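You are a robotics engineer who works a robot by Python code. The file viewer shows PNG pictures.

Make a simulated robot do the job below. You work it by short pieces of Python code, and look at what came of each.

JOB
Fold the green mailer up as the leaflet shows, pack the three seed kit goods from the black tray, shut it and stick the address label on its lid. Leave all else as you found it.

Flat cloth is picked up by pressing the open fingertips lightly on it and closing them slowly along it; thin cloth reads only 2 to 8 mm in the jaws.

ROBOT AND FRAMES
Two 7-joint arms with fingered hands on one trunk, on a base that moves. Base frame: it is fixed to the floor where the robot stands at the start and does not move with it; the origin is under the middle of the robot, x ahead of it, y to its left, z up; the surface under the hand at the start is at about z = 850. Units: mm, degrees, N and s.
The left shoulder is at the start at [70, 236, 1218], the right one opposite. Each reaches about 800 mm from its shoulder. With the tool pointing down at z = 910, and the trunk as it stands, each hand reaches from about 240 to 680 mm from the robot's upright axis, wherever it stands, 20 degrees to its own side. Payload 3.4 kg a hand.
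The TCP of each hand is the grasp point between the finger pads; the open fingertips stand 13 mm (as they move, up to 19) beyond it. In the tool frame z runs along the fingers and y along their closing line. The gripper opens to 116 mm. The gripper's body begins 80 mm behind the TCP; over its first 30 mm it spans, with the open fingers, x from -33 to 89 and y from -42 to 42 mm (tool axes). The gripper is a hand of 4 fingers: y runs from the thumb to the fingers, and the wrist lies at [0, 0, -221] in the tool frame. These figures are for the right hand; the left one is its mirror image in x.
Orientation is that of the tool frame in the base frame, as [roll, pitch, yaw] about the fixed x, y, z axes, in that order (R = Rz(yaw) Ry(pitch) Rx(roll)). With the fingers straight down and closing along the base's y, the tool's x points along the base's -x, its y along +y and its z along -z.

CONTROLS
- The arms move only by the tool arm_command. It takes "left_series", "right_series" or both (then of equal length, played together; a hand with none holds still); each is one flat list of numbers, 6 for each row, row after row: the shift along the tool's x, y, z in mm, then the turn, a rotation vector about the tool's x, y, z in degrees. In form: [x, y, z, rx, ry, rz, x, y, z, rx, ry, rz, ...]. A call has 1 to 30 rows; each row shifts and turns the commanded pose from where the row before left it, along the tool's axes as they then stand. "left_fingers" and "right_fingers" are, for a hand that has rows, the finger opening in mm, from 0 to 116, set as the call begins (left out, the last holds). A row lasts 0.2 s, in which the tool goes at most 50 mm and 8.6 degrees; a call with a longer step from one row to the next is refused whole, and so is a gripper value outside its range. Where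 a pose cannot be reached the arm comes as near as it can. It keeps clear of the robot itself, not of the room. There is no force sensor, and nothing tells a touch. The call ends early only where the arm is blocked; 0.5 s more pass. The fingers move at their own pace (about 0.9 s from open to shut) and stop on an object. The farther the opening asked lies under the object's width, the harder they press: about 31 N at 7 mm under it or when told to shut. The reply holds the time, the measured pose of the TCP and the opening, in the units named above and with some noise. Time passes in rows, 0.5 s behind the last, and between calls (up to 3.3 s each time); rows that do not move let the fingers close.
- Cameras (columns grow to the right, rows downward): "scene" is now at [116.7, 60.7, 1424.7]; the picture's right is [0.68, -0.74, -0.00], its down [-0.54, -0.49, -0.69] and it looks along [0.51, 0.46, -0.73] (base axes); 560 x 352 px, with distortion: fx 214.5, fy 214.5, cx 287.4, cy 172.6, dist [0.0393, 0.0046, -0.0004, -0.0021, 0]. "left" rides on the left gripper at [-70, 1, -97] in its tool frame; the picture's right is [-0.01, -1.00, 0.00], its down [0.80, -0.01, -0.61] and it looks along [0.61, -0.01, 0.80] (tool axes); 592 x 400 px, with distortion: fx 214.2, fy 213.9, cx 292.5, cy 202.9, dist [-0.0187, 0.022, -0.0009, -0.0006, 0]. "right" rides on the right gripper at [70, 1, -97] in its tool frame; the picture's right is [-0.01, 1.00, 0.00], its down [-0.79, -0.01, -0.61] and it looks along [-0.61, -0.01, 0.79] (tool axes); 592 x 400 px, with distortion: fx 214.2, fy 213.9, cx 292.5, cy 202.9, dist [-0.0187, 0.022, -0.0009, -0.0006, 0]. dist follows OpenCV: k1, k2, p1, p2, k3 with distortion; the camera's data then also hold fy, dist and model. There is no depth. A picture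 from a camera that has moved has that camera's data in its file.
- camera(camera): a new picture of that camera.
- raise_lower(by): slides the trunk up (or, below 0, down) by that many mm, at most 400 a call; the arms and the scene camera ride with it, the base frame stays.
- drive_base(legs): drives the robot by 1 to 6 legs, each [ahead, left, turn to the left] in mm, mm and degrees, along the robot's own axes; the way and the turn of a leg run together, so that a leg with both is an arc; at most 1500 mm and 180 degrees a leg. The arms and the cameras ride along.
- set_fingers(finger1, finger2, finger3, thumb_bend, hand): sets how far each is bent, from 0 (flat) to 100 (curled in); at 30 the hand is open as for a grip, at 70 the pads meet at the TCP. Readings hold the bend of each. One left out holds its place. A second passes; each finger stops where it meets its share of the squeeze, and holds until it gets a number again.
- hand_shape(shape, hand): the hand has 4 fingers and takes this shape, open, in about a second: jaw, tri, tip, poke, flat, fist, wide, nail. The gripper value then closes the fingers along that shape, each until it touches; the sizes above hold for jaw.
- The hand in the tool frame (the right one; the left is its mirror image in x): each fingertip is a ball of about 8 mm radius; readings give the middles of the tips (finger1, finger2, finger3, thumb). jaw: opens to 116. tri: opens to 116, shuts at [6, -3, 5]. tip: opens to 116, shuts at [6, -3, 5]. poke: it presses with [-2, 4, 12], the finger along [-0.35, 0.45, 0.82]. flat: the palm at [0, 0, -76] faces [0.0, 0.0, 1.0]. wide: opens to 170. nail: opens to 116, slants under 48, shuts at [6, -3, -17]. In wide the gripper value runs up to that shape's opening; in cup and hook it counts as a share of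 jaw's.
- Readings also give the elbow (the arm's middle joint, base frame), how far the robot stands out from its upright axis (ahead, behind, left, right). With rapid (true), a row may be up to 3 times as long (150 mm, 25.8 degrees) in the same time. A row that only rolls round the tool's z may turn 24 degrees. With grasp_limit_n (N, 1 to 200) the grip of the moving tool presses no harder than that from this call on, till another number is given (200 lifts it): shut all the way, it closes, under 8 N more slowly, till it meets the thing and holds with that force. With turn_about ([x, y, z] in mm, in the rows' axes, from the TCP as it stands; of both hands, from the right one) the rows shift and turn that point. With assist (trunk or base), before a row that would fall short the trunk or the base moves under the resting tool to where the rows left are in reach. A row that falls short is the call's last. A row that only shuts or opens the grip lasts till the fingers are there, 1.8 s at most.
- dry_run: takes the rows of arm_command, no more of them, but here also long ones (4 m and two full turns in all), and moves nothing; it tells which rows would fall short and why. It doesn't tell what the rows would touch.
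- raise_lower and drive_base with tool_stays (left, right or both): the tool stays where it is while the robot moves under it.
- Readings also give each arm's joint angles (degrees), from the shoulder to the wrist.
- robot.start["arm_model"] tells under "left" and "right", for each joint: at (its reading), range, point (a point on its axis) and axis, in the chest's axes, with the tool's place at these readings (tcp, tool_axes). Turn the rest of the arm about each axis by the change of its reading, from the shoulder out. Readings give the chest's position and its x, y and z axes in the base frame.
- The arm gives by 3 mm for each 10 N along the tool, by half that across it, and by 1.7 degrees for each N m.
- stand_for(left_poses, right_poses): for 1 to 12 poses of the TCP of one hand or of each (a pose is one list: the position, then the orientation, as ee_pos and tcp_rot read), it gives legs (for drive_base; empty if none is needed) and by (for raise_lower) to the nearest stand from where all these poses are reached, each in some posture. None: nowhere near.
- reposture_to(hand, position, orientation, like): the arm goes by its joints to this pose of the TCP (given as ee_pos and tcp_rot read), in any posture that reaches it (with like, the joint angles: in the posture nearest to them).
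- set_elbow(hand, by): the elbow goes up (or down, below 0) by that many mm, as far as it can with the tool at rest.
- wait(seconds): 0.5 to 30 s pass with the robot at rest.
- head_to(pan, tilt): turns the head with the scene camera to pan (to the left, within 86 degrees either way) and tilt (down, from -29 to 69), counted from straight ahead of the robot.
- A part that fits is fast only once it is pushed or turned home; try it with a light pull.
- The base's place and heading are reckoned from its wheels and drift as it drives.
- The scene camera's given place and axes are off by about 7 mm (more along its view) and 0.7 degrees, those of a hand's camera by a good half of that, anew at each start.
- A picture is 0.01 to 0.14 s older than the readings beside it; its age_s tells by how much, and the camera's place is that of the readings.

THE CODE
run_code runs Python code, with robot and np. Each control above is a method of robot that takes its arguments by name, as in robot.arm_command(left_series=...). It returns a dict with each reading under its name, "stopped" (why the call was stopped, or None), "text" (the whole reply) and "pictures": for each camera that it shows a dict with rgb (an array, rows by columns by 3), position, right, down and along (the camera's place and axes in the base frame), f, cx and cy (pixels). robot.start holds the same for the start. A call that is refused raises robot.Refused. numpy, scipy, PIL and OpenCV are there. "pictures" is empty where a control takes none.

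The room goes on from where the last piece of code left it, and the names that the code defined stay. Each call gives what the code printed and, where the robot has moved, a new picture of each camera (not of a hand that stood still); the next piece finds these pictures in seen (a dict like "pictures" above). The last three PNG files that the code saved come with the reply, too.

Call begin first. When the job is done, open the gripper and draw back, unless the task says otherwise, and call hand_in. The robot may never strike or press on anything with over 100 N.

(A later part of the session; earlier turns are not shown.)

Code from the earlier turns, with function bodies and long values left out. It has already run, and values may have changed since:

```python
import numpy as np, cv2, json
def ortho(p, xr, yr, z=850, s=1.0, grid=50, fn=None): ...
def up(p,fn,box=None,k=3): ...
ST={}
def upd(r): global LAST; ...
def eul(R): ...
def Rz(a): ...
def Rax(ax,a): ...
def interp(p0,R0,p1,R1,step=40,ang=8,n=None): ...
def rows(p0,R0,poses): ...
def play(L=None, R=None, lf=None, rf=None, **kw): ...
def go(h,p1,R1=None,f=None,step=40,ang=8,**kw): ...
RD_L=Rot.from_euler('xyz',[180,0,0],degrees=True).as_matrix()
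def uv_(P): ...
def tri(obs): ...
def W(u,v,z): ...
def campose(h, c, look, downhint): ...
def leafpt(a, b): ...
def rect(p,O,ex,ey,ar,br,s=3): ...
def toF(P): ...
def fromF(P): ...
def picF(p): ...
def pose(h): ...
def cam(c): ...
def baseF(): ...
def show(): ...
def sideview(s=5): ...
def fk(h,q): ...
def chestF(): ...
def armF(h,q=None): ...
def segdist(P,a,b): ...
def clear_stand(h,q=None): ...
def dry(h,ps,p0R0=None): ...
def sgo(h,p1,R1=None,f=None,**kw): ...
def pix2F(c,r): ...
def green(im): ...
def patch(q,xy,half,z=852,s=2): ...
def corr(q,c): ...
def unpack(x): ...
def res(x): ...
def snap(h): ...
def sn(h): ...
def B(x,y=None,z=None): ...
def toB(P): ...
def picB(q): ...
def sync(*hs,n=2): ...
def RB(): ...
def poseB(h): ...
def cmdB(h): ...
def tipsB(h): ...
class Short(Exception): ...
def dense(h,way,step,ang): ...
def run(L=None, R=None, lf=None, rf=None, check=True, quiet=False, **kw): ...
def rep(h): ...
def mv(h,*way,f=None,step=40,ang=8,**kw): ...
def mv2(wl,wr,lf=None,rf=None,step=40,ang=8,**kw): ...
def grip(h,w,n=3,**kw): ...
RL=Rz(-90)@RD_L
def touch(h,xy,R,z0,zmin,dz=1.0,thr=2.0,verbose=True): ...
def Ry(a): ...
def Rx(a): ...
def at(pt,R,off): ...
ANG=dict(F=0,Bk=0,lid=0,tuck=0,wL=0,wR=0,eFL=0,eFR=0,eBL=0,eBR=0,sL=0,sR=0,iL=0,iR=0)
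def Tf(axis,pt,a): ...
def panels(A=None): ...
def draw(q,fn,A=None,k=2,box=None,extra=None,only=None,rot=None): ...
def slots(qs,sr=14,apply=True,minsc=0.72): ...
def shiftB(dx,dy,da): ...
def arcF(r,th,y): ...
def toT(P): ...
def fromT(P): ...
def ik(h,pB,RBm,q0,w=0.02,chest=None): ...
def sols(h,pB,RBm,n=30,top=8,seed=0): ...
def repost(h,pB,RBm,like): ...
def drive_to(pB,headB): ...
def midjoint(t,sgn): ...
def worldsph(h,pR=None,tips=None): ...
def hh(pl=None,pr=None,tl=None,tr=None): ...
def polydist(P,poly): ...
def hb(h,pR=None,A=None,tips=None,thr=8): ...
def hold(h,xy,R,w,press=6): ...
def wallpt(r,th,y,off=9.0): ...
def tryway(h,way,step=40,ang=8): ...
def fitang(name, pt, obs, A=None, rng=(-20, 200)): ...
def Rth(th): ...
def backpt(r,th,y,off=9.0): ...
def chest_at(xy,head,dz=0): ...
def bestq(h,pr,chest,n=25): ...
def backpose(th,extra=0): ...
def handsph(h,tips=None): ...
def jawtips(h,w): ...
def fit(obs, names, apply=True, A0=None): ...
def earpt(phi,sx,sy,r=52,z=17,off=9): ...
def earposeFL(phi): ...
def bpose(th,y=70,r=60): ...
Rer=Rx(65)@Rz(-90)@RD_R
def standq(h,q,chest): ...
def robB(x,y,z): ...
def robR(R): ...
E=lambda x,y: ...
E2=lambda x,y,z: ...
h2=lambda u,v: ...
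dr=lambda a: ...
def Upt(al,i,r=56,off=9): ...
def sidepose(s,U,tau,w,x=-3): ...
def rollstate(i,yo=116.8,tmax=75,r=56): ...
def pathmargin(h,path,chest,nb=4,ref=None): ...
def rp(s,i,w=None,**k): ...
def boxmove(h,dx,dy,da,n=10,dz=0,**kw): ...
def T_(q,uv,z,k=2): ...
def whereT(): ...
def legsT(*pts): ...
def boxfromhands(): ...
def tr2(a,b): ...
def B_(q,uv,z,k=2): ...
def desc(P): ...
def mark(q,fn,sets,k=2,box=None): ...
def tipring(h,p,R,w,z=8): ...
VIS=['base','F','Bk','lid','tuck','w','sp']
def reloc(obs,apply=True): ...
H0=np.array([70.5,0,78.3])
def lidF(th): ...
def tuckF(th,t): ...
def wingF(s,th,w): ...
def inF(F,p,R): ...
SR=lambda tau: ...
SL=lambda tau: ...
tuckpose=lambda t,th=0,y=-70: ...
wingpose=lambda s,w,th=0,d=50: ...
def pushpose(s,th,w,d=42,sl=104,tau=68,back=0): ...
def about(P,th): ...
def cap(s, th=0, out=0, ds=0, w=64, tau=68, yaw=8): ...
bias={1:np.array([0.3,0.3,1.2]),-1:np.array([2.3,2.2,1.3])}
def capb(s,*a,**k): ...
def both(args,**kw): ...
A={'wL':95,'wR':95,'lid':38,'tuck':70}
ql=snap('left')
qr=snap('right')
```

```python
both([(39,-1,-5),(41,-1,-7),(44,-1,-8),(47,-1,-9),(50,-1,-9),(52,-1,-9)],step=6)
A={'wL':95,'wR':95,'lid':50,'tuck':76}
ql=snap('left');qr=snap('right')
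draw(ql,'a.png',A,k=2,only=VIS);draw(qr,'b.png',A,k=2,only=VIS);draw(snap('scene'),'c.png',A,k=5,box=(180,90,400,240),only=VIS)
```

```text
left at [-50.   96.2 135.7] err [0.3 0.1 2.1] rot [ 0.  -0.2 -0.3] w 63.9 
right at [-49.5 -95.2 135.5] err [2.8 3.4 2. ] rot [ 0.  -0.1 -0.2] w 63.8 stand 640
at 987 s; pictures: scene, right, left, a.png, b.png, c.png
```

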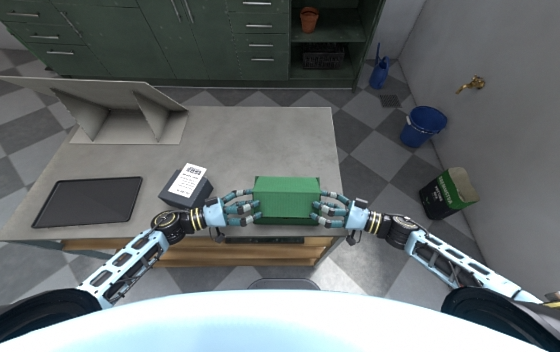

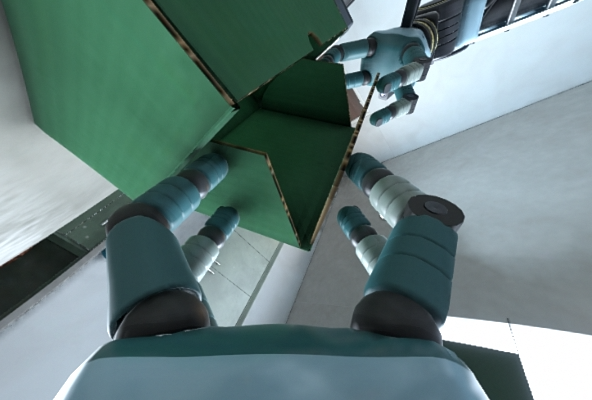

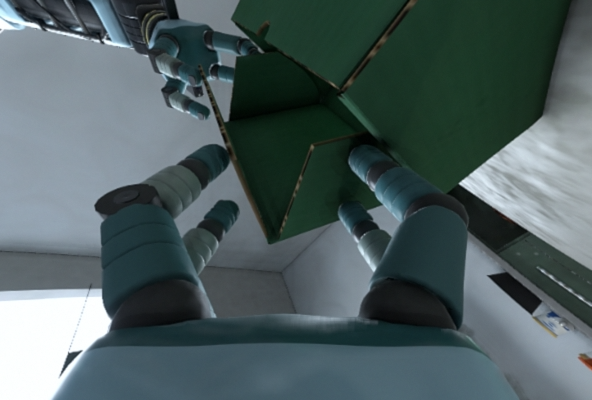

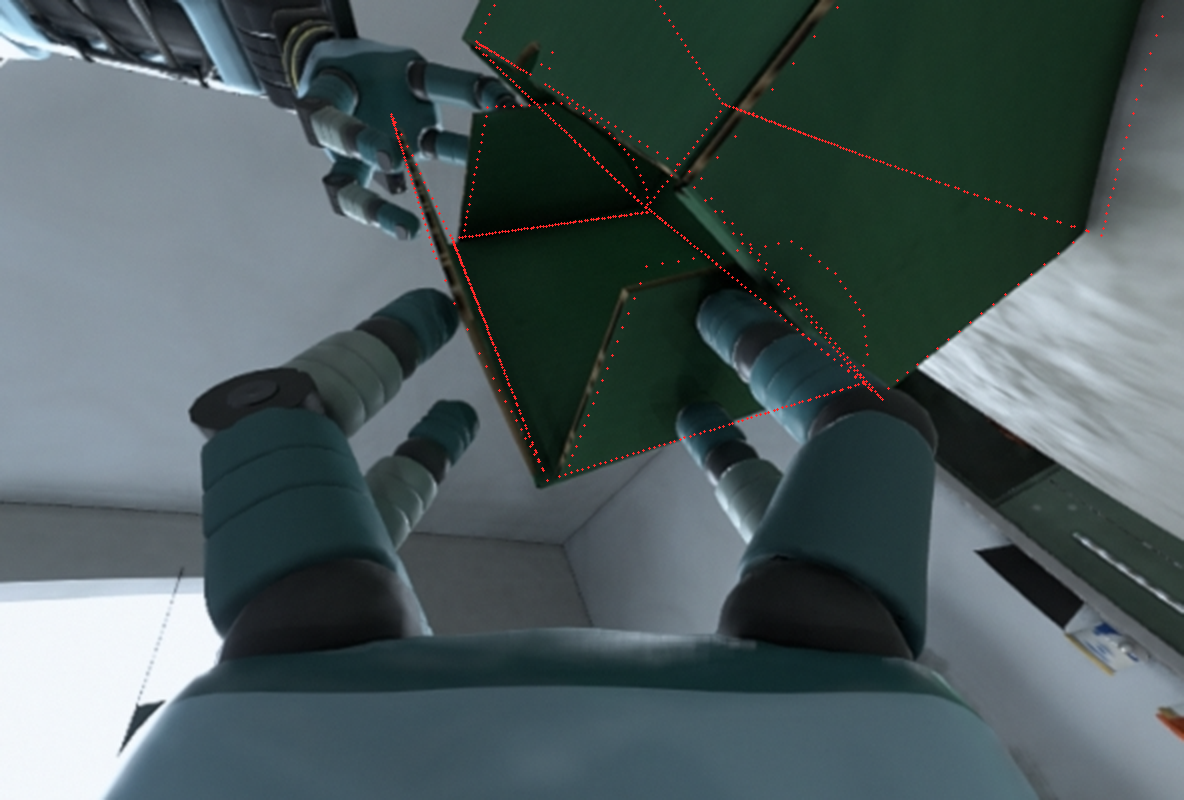

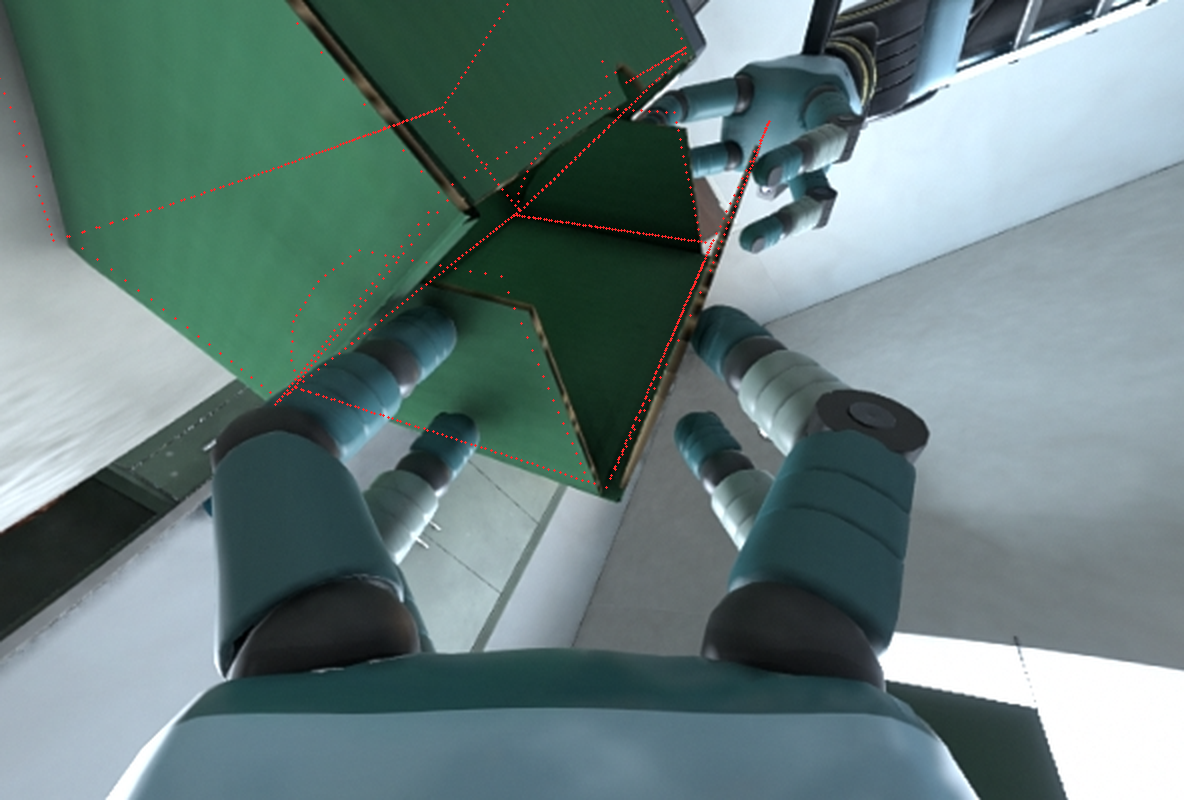

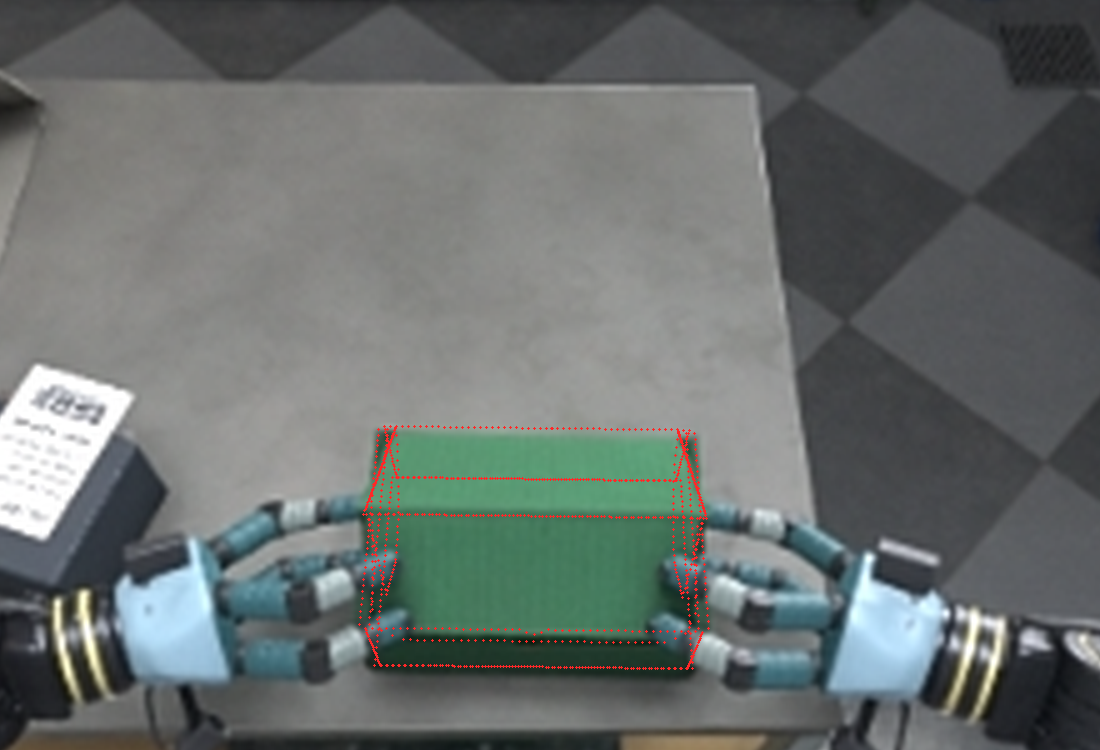

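```python
both([(52,6,-7),(51,12,0),(50,20,10),(48,50,22),(46,85,25)],step=8)
A={'wL':86,'wR':86,'lid':40,'tuck':66}
ql=snap('left');qr=snap('right')
draw(ql,'a.png',A,k=2,only=VIS);draw(qr,'b.png',A,k=2,only=VIS);draw(snap('scene'),'c.png',A,k=5,box=(180,90,400,240),only=VIS)
```

```text
left at [-67.3 183.  170.5] err [0.9 0.9 1. ] rot [-0.1 -0.1 -0.2] w 63.7 
right at [ -69.3 -181.3  169.9] err [0.9 3.3 0.5] rot [-0.  -0.1  0.1] w 63.1 stand 715
at 991 s; pictures: scene, right, left, a.png, b.png, c.png
```

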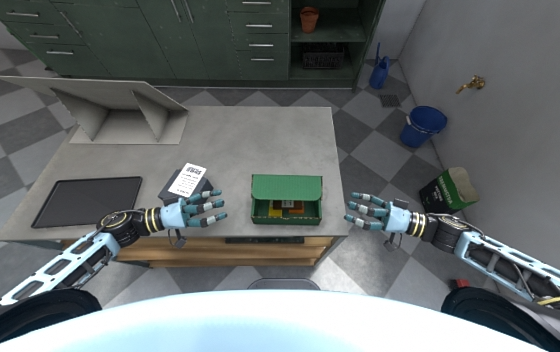

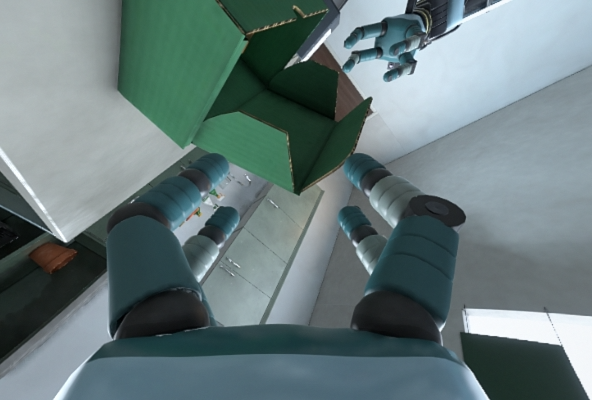

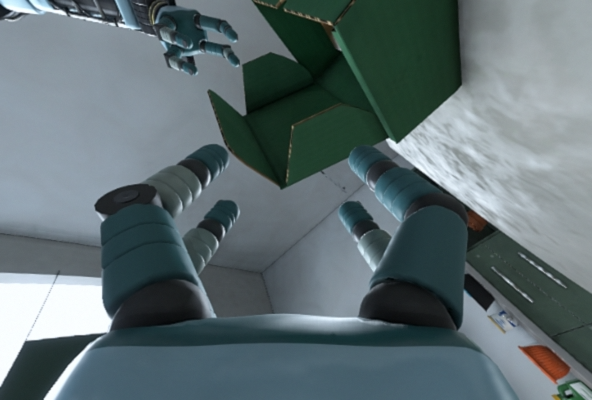

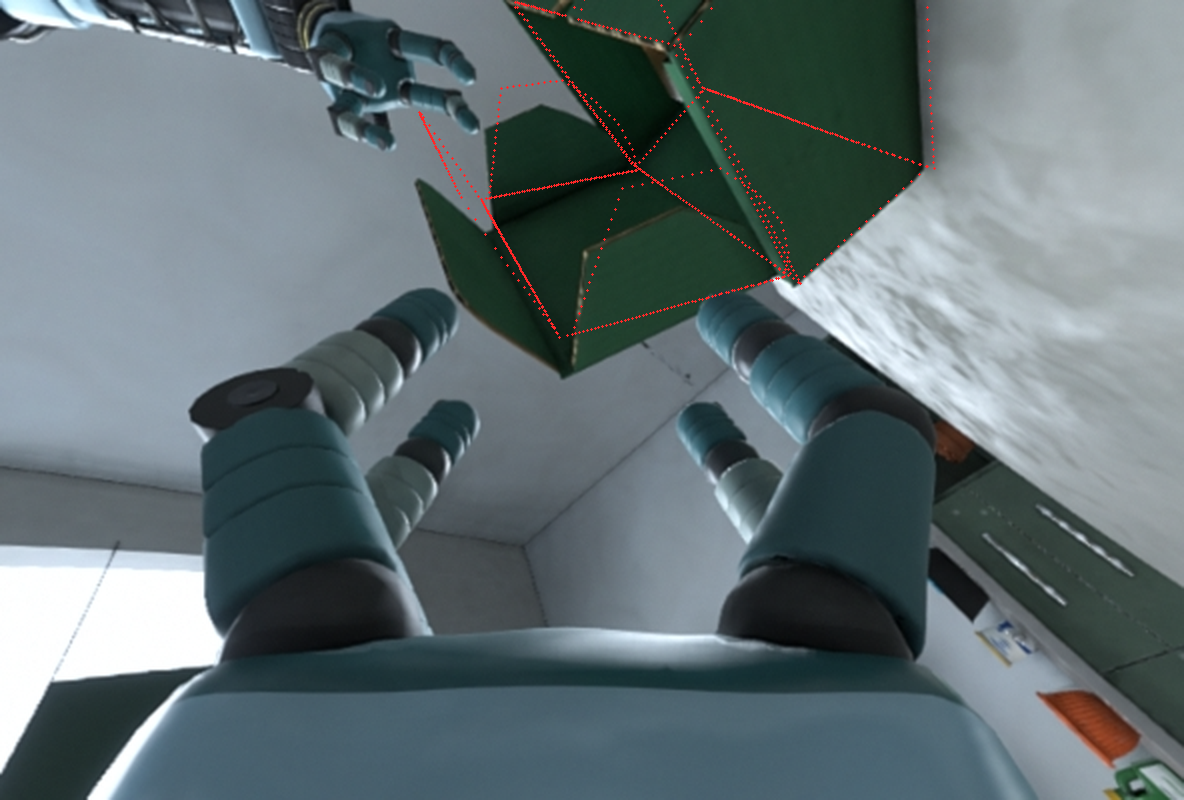

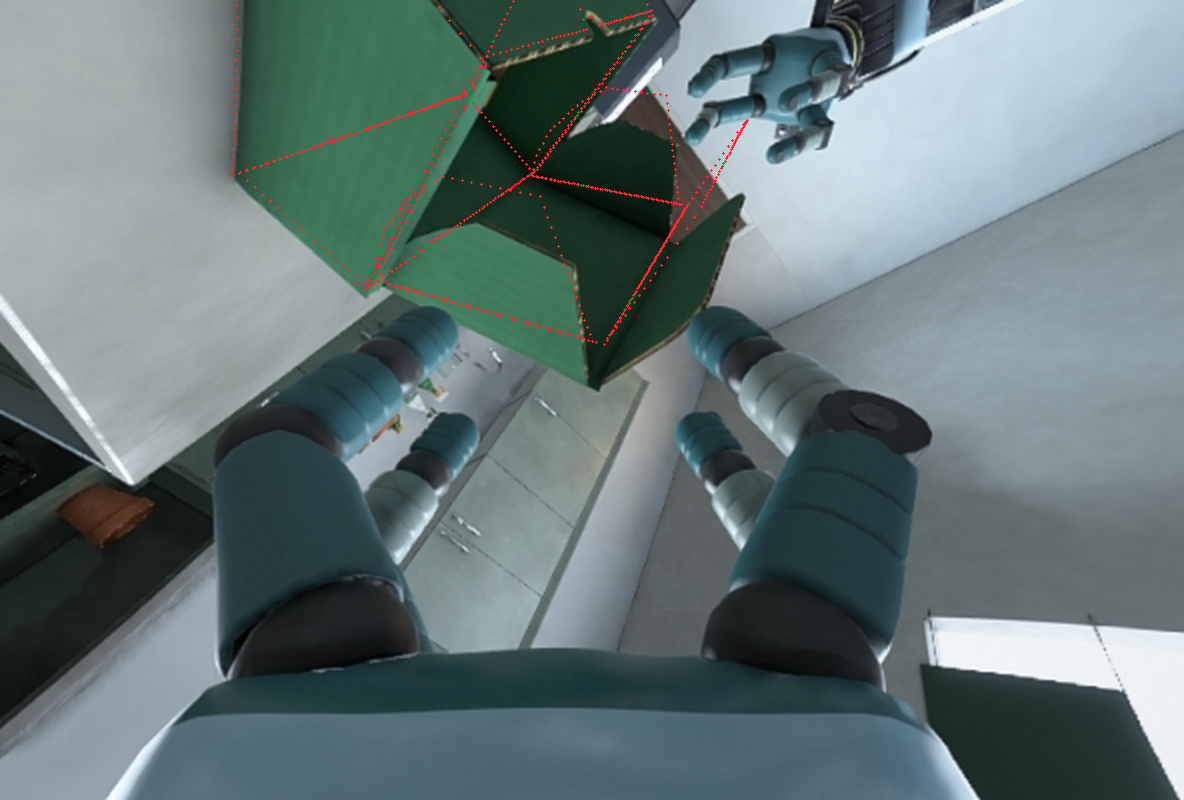

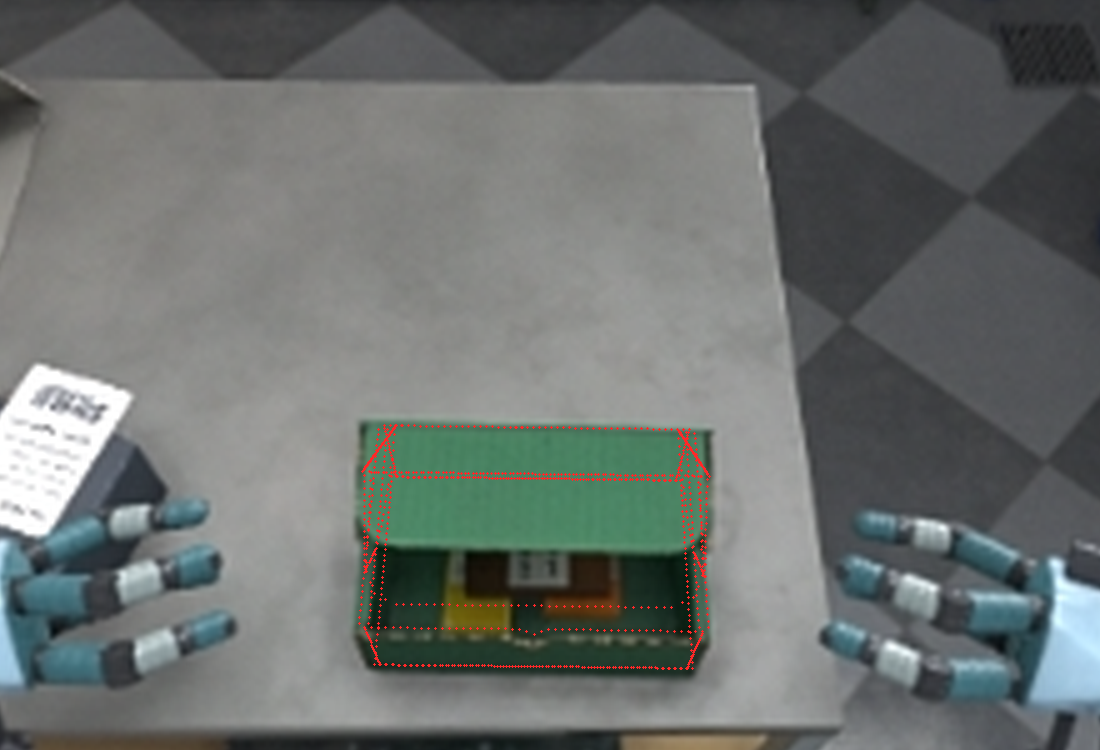

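```python
fit([(ql,'lid',1,h2(565,377)),(ql,'tuck',4,h2(418,181)),(ql,'wL',5,h2(585,252)),(ql,'wR',5,h2(486,131)),(ql,'sL',1,h2(672,48)),(ql,'sL',2,h2(798,284)),
     (qr,'lid',2,h2(598,388)),(qr,'tuck',3,h2(742,196)),(qr,'wR',5,h2(574,265)),(qr,'wL',5,h2(672,146)),(qr,'sR',1,h2(490,70)),(qr,'sR',2,h2(367,296))],['lid','tuck','wL','wR','dx','dy','da'],apply=True,A0={'lid':28,'wL':82,'wR':82})
def tip_of(th,t): return tuckF(th,t)[0]+tuckF(th,t)[1]@[0,0,72]
for th,t in[(28,66),(45,80),(50,90),(55,100),(58,105),(60,107),(62,108),(64,108),(66,108),(70,105),(75,101),(80,97),(90,89)]: print(th,t,tip_of(th,t).round(1))
```

```text
{'lid': 26.3, 'tuck': 65.8, 'wL': 91.7, 'wR': 86.3, 'dx': -1.7, 'dy': -2.7, 'da': -1.1} res [  2.2   1.1   0.2   0.5   0.5  -0.6   0.1   0.4   2.9  -0.5  -0.4  -0.1  -1.3   0.8   0.8  -1.4  -0.7  -0.3   0.7   0.1  -3.2 -11.3  -3.5  -1.7]
box {'c': array([961.3, -24.8, 847. ]), 'a': np.float64(-196.8205757672236)}
28 66 [-66.8   0.  196.4]
45 80 [-87.1   0.  135.6]
50 90 [-82.6   0.  112.8]
55 100 [-74.2   0.   93.1]
58 105 [-68.9   0.   83.4]
60 107 [-66.5   0.   77.9]
62 108 [-65.2   0.   72.9]
64 108 [-64.9   0.   68.2]
66 108 [-64.5   0.   63.4]
70 105 [-66.9   0.   54.3]
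75 101 [-69.3   0.   42.6]
80 97 [-70.6   0.   30.6]
90 89 [-70.3   0.    6.3]
at 991 s; pictures: none, as the robot has not moved
```

```python
ANG.update(wL=84,wR=84)
way=[([-30,-230,130],Ry(-50)@SR(68)),([-0.5,-200,60],Rer)]
print(tryway('right',way))
mv('right',*way)
upd(robot.hand_shape(shape='wide',hand='right'))
mv('right',([-2.5,-150,40],Rer))
print(ST['right_joint angles'])
qr=snap('right'); draw(qr,'b.png',k=2,only=VIS)
```

```text
every row is in reach
right at [   3.1 -195.3   60.1] err [3.6 4.7 0.1] rot [ 0.3 -0.  -0.2] w 63.1 stand 707
right at [   0.6 -146.2   41.6] err [3.1 3.8 1.6] rot [ 0.3 -0.  -0.1] w 168.1 stand 666
[28.5, 45.8, -69.8, 63.1, -34.1, 57.9, 145.4]
at 997 s; pictures: scene, right, b.png
```

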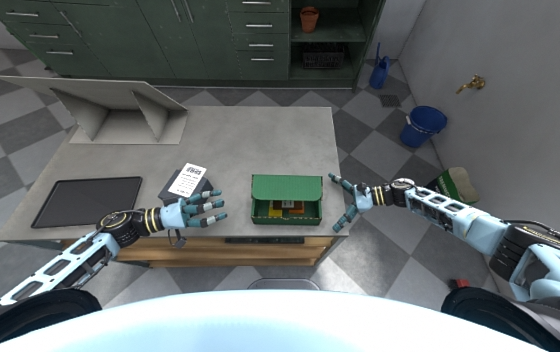

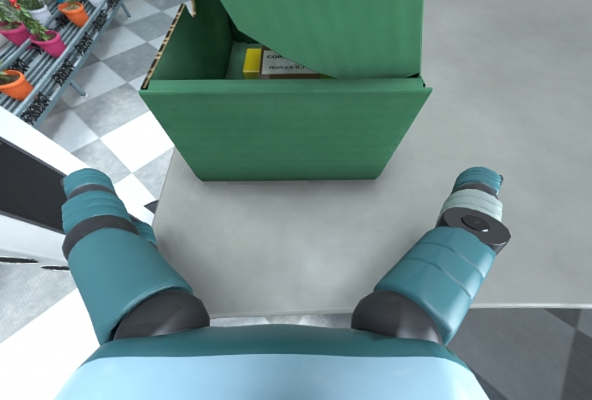

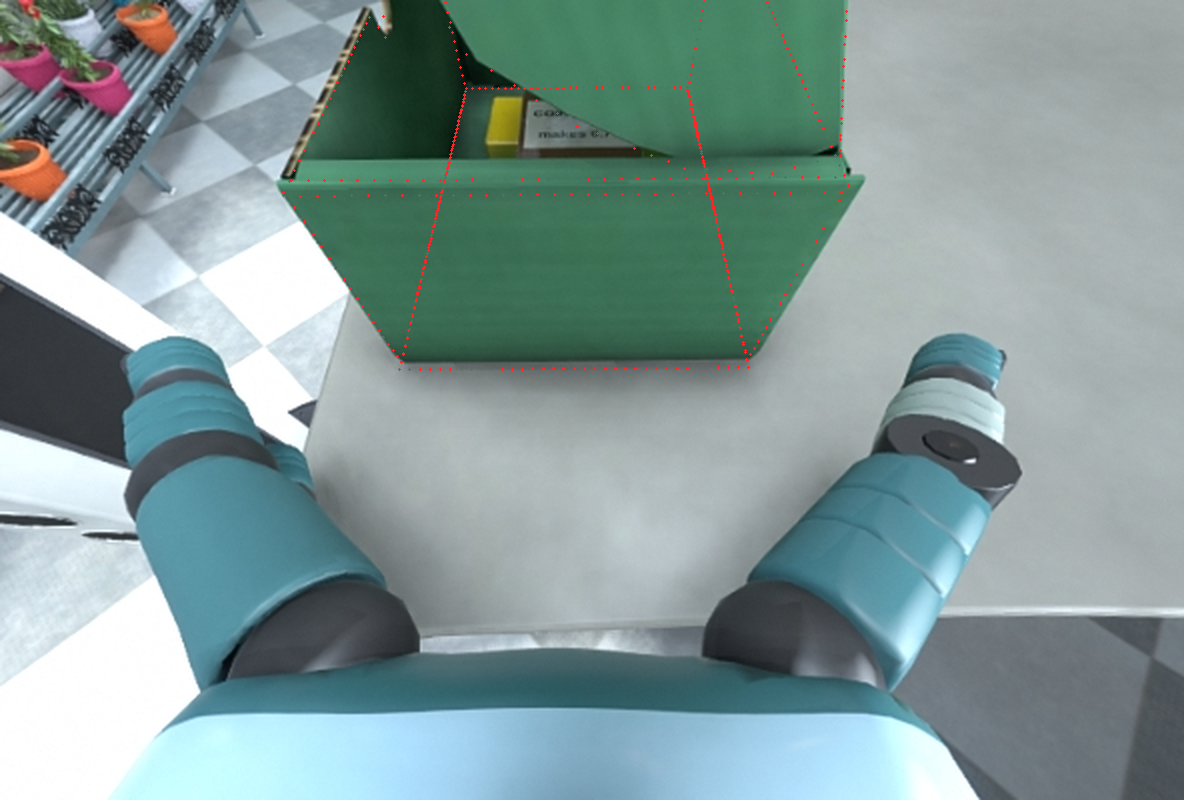

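```python
sync('right','left')
reloc([(qr,(-73.5,-108.3,79.3),(277,182)),(qr,(72,-108.3,79.3),(865,177)),(qr,(-73,-108.3,0),(401,362)),(qr,(71.5,-108.3,0),(755,357))])
mv('right',([-0.7,-115,33],Rer),step=15); mv('right',([-0.7,-99,33],Rer),step=5)
grip('right',130,n=5,grasp_limit_n=12); print(tipsB('right').round(1).tolist())
qr=snap('right'); draw(qr,'b.png',k=2,only=VIS); draw(snap('scene'),'c.png',k=5,box=(180,90,400,240),only=VIS)
```

```text
shift [1.2 6.1 0.4] res [ 2.5  1.  -2.5  0.5  1.6 -0.1 -1.7  0.2]
box {'c': array([958.4, -30.3, 847. ]), 'a': np.float64(-196.4037954314189)}
right at [  -1.9 -114.1   34.2] err [-1.2  0.9  1.2] rot [-0.3  0.   0.1] w 168.2 stand 635
right at [ -2.1 -99.   32.8] err [-1.4 -0.  -0.2] rot [-0.2  0.  -0. ] w 168.2 stand 621
right at [ -1.8 -99.   33.2] err [-1.1 -0.   0.2] rot [-0.2  0.  -0.1] w 157.1 stand 620
[[88.5, -100.1, 54.5], [77.4, -110.7, 18.2], [-80.2, -110.4, 17.8], [-91.5, -99.7, 54.4]]
at 1002 s; pictures: scene, right, b.png, c.png
```

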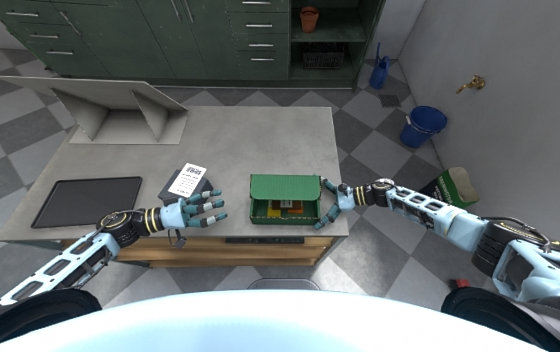

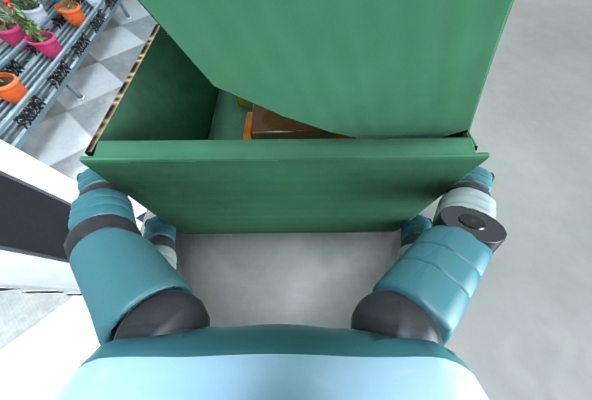

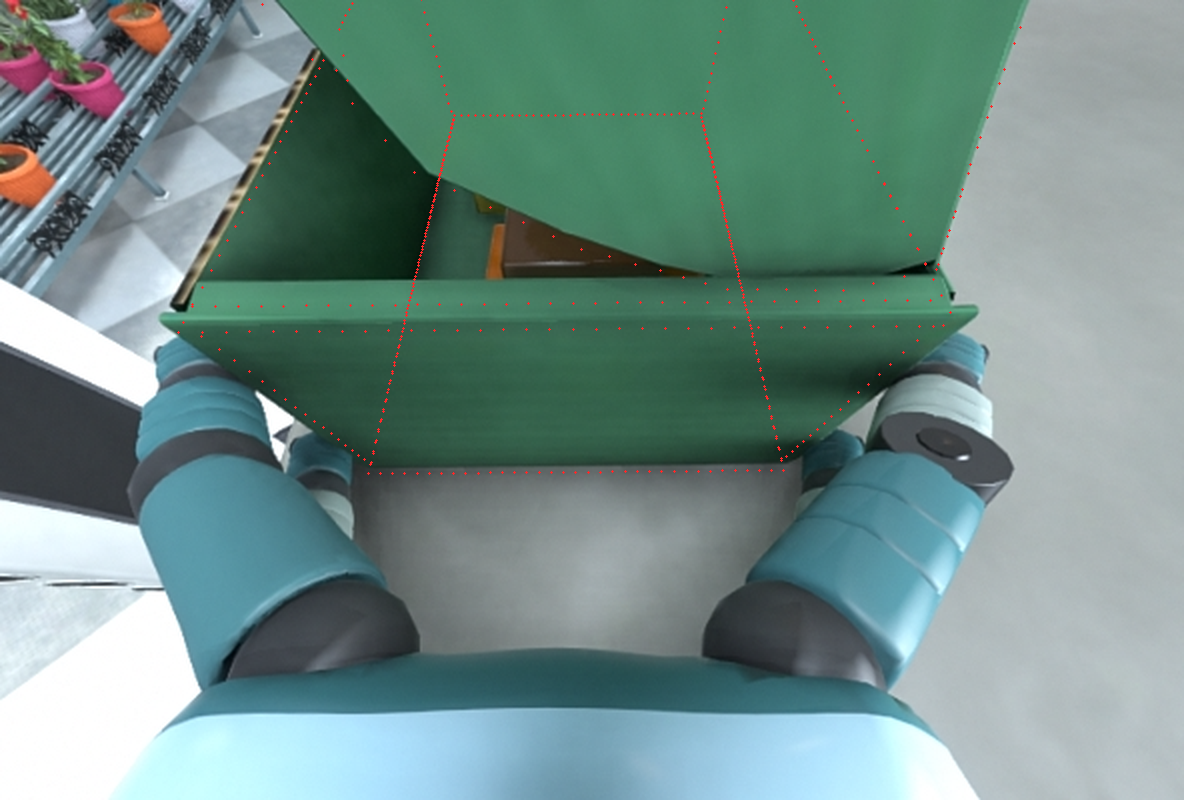

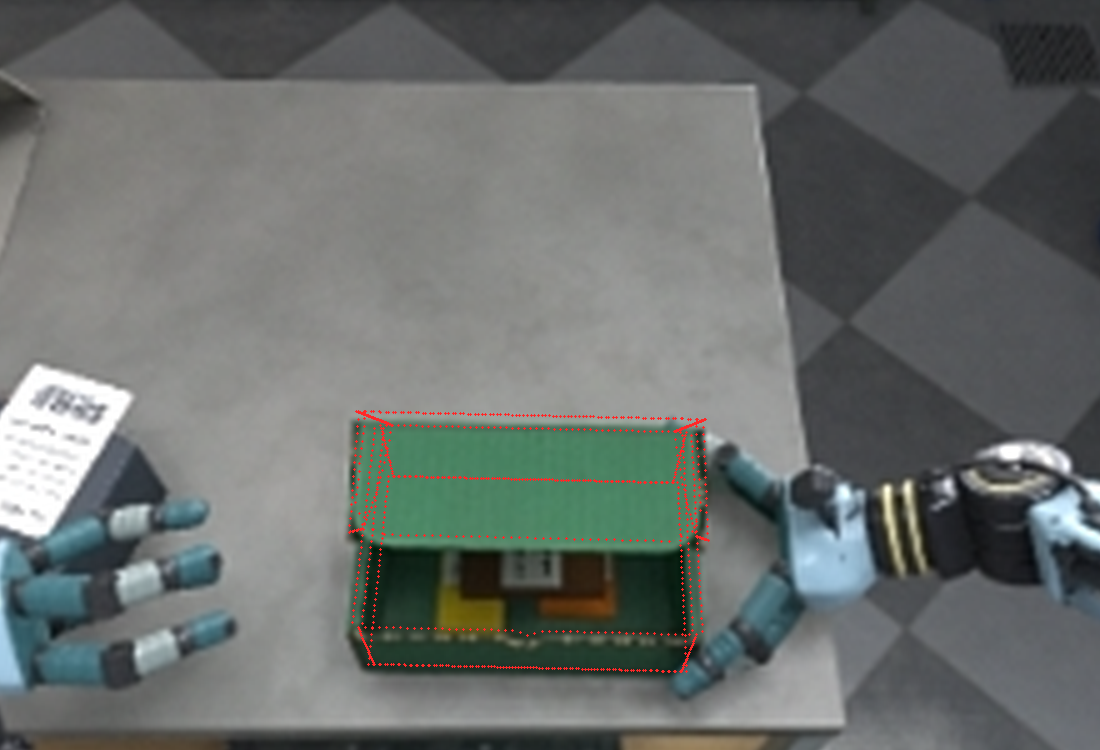

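```python
shiftB(0,2.5,0)
WV=54
def vpose(th,t,r,phi,y=-22,off=8.8):
    F=tuckF(th,t); T=F[0]+F[1]@[off,0,r]; T[1]=y
    R=Ry(-phi)@RL; e=np.array([np.cos(np.radians(phi)),0,np.sin(np.radians(phi))])
    return T+e*(WV/2+6.7)-R@[0,0,8.5],R
def lpgap(th,t,r,phi):
    F=tuckF(th,t); T=F[0]+F[1]@[8.8,0,r]; Lp=T+(WV+13.4)*np.array([np.cos(np.radians(phi)),0,np.sin(np.radians(phi))])
    l=Ry(th)@(Lp-H0); return round(l[0]-8.8,1),round(l[2]),T[[0,2]].round()
VP=[(27,66,58,0),(35,71,58,10),(44,79,57,22),(49,90,54,30),(53,101,50,35),(56,110,46,36),(60,110,44,36),(64,110,40,36)]
for v in VP: print(v,lpgap(*v),hh(vpose(*v),None,jawtips('left',WV),None))
way=[([-50,150,250],Rx(-35)@RD_L),([-30,60,265],Rz(-50)@RD_L),vpose(27,66,58,0,off=35)]
print(tryway('left',way+[vpose(*v) for v in VP]))
mv('left',*way,f=WV)
ql=snap('left'); draw(ql,'a.png',k=2,only=VIS)
```

```text
box {'c': array([957.7, -32.7, 847. ]), 'a': np.float64(-196.4037954314189)}
(27, 66, 58, 0) (np.float64(1.8), 141, array([-51., 208.])) (113, 2, 33)
(35, 71, 58, 10) (np.float64(0.3), 138, array([-68., 185.])) (108, 2, 33)
(44, 79, 57, 22) (np.float64(-0.6), 134, array([-79., 155.])) (102, 2, 33)
(49, 90, 54, 30) (np.float64(0.9), 126, array([-77., 135.])) (87, 1, 3)
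(53, 101, 50, 35) (np.float64(4.5), 118, array([-71., 121.])) (77, 1, 3)
(56, 110, 46, 36) (np.float64(8.3), 109, array([-65., 114.])) (73, 1, 3)
(60, 110, 44, 36) (np.float64(8.4), 105, array([-67., 106.])) (68, 1, 3)
(64, 110, 40, 36) (np.float64(10.1), 102, array([-68., 101.])) (64, 1, 3)
every row is in reach
left at [-19.9 -23.8 241.5] err [-1.  -1.8 -1.5] rot [-0.  -0.2 -0.2] w 53.8
at 1008 s; pictures: scene, left, a.png
```

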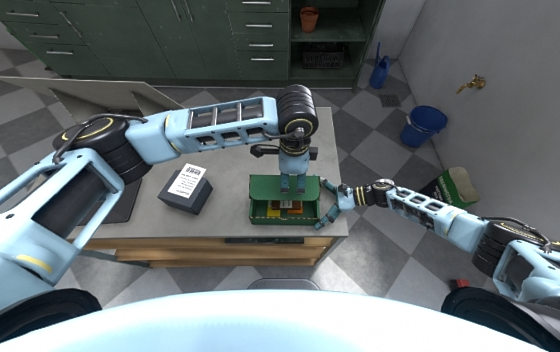

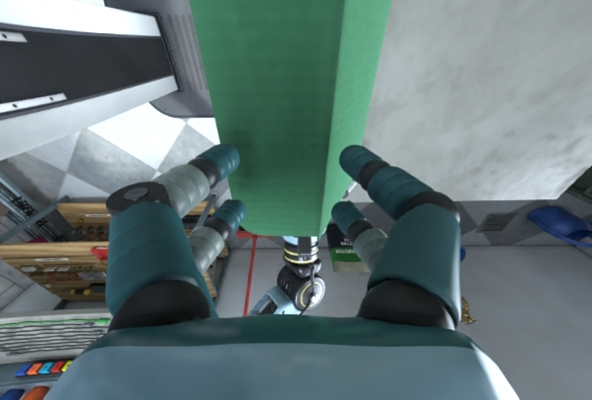

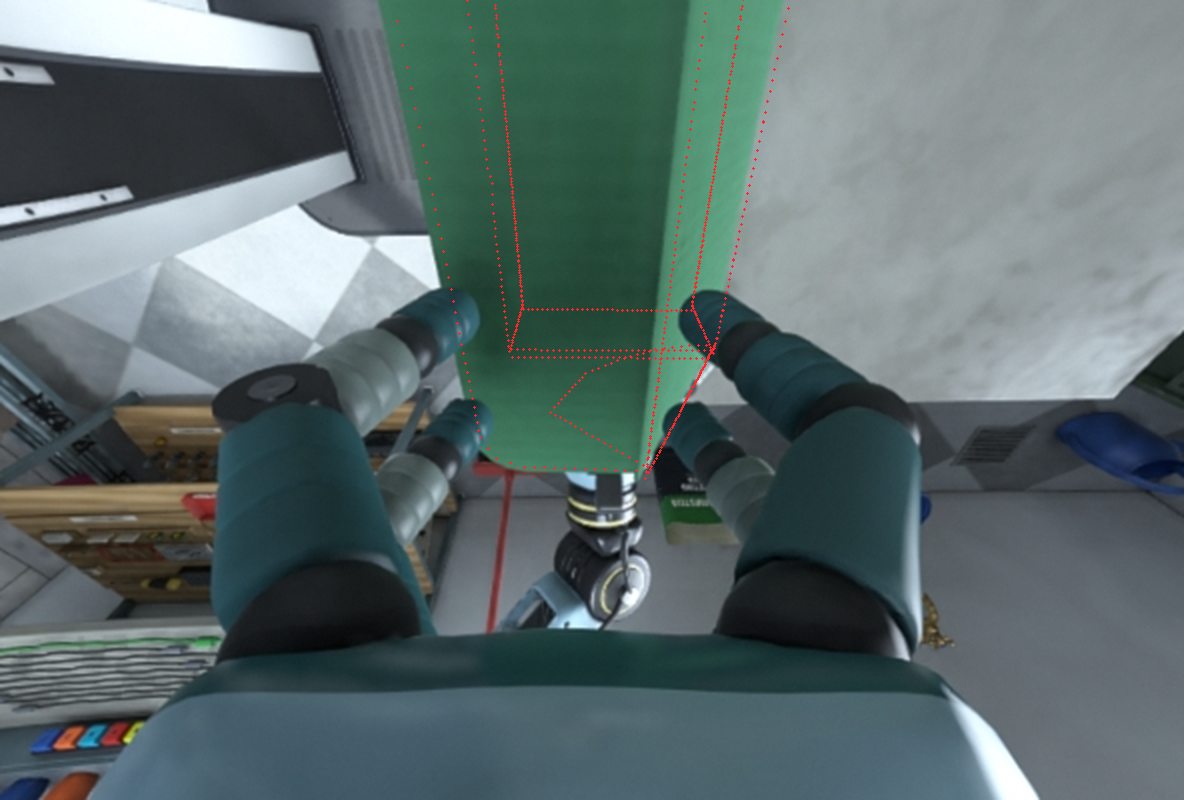

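```python
VP=[(28,66,56,7),(35,71,56,18),(44,79,55,30),(49,90,53,37),(53,101,50,38),(56,110,46,37)]
print([lpgap(*v)[0] for v in VP])
def vseg(a,b,n): return [vpose(*(np.array(a)+(np.array(b)-np.array(a))*k/n)) for k in range(1,n+1)]
mv('left',vpose(*VP[0],off=14),*vseg(VP[0],VP[1],4),*vseg(VP[1],VP[2],5),step=10)
rep('right')
A={'lid':44,'tuck':79,'wL':86,'wR':86}
ql=snap('left');qr=snap('right')
draw(ql,'a.png',A,k=2,only=VIS);draw(qr,'b.png',A,k=2,only=VIS);draw(snap('scene'),'c.png',A,k=5,box=(180,90,400,240),only=VIS)
```

```text
[np.float64(6.5), np.float64(5.6), np.float64(4.3), np.float64(4.1), np.float64(5.5), np.float64(8.7)]
left at [-54.2 -23.1 181.1] err [-1.8 -1.1  0.8] rot [ 0.  -0.  -0.1] w 54.1 
right at [  -2.1 -102.7   33. ] err [-1.4 -1.2  0. ] rot [-0.2  0.  -0.1] w 159.2 stand 622
at 1010 s; pictures: scene, left, a.png, b.png, c.png
```

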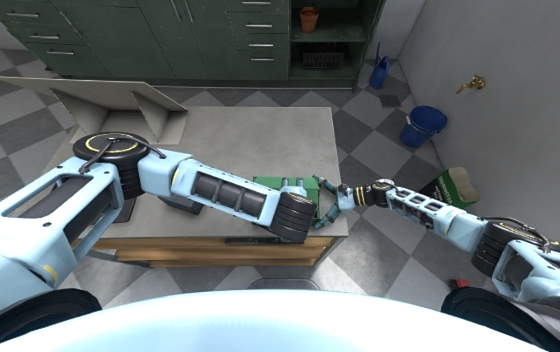

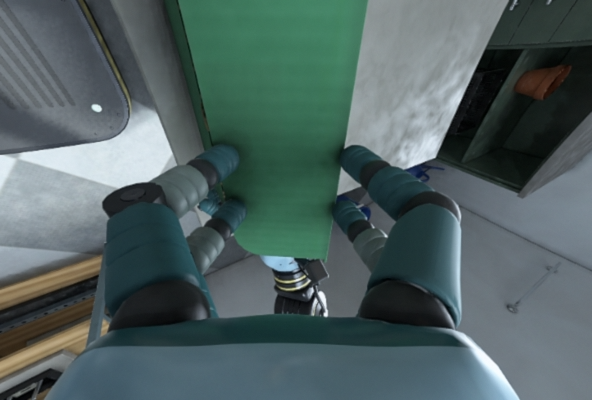

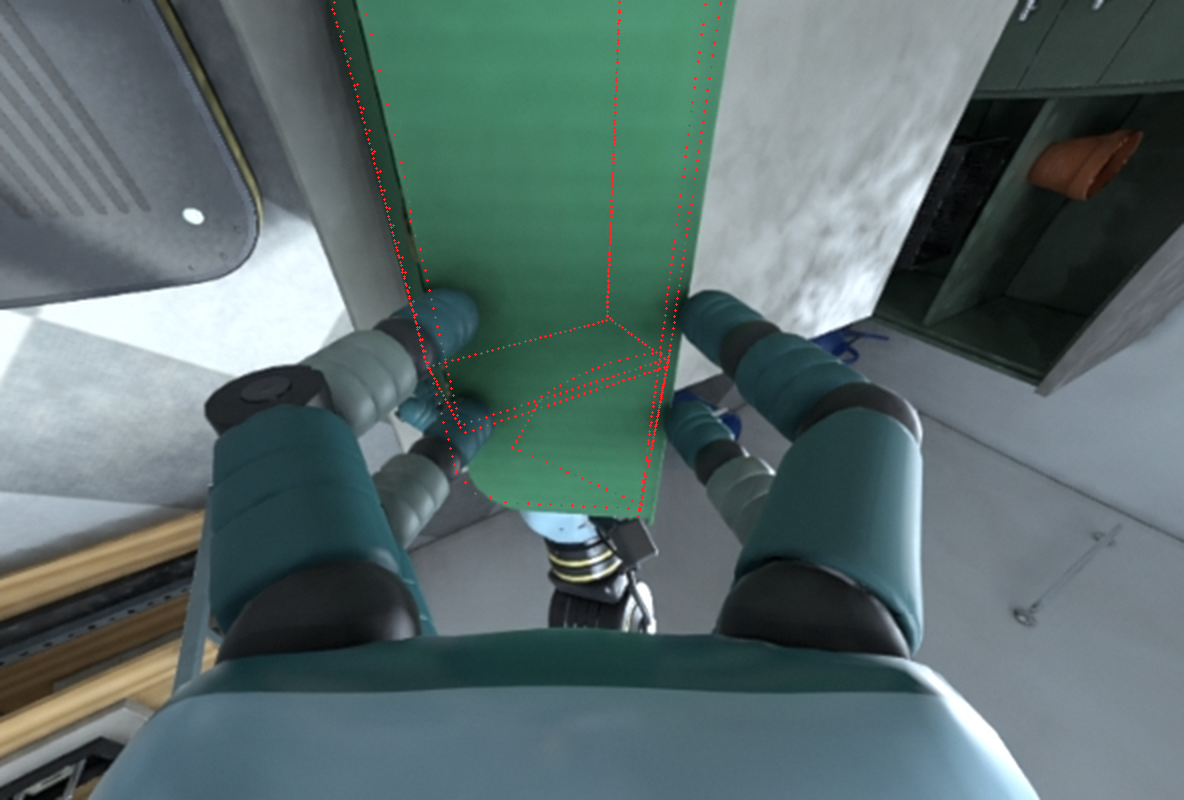

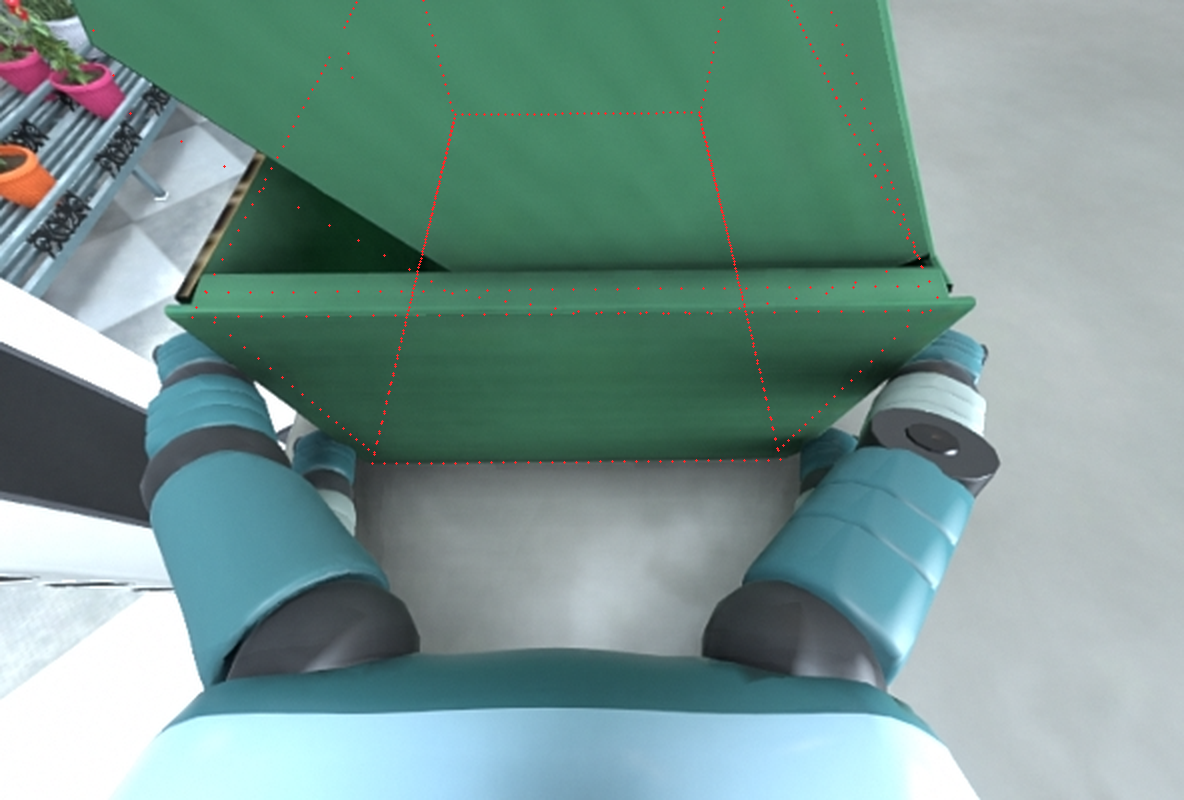

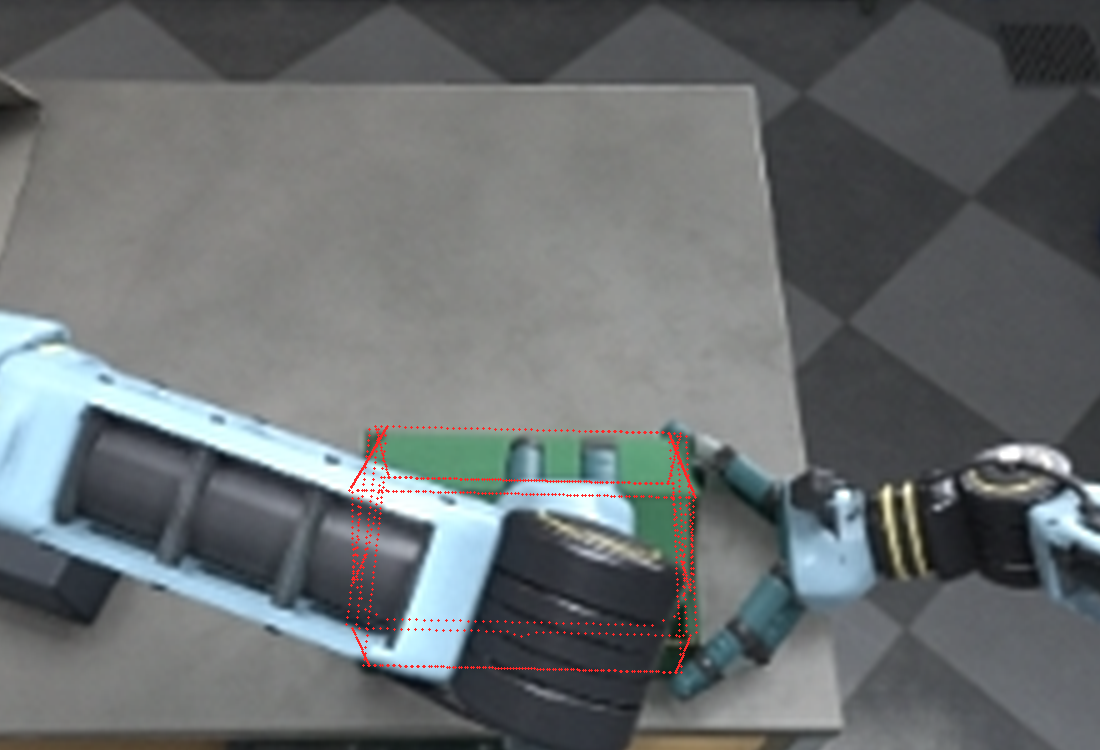

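```python
mv('left',*vseg(VP[2],VP[3],4),*vseg(VP[3],VP[4],4),*vseg(VP[4],VP[5],3),step=10)
rep('right')
A={'lid':56,'tuck':110,'wL':86,'wR':86}
ql=snap('left');qr=snap('right')
draw(ql,'a.png',A,k=2,only=['F','tuck','lid']);draw(qr,'b.png',A,k=2,only=VIS); up(ql,'c.png',(100,0,400,280),4)
```

```text
left at [-45.5 -22.4 141.7] err [-2.5 -0.4  0.8] rot [0.1 0.1 0. ] w 53.8 
right at [  -2.2 -102.8   32.9] err [-1.5 -1.3 -0.1] rot [0.1 0.1 0.2] w 159.7 stand 622
at 1013 s; pictures: scene, left, a.png, b.png, c.png
```

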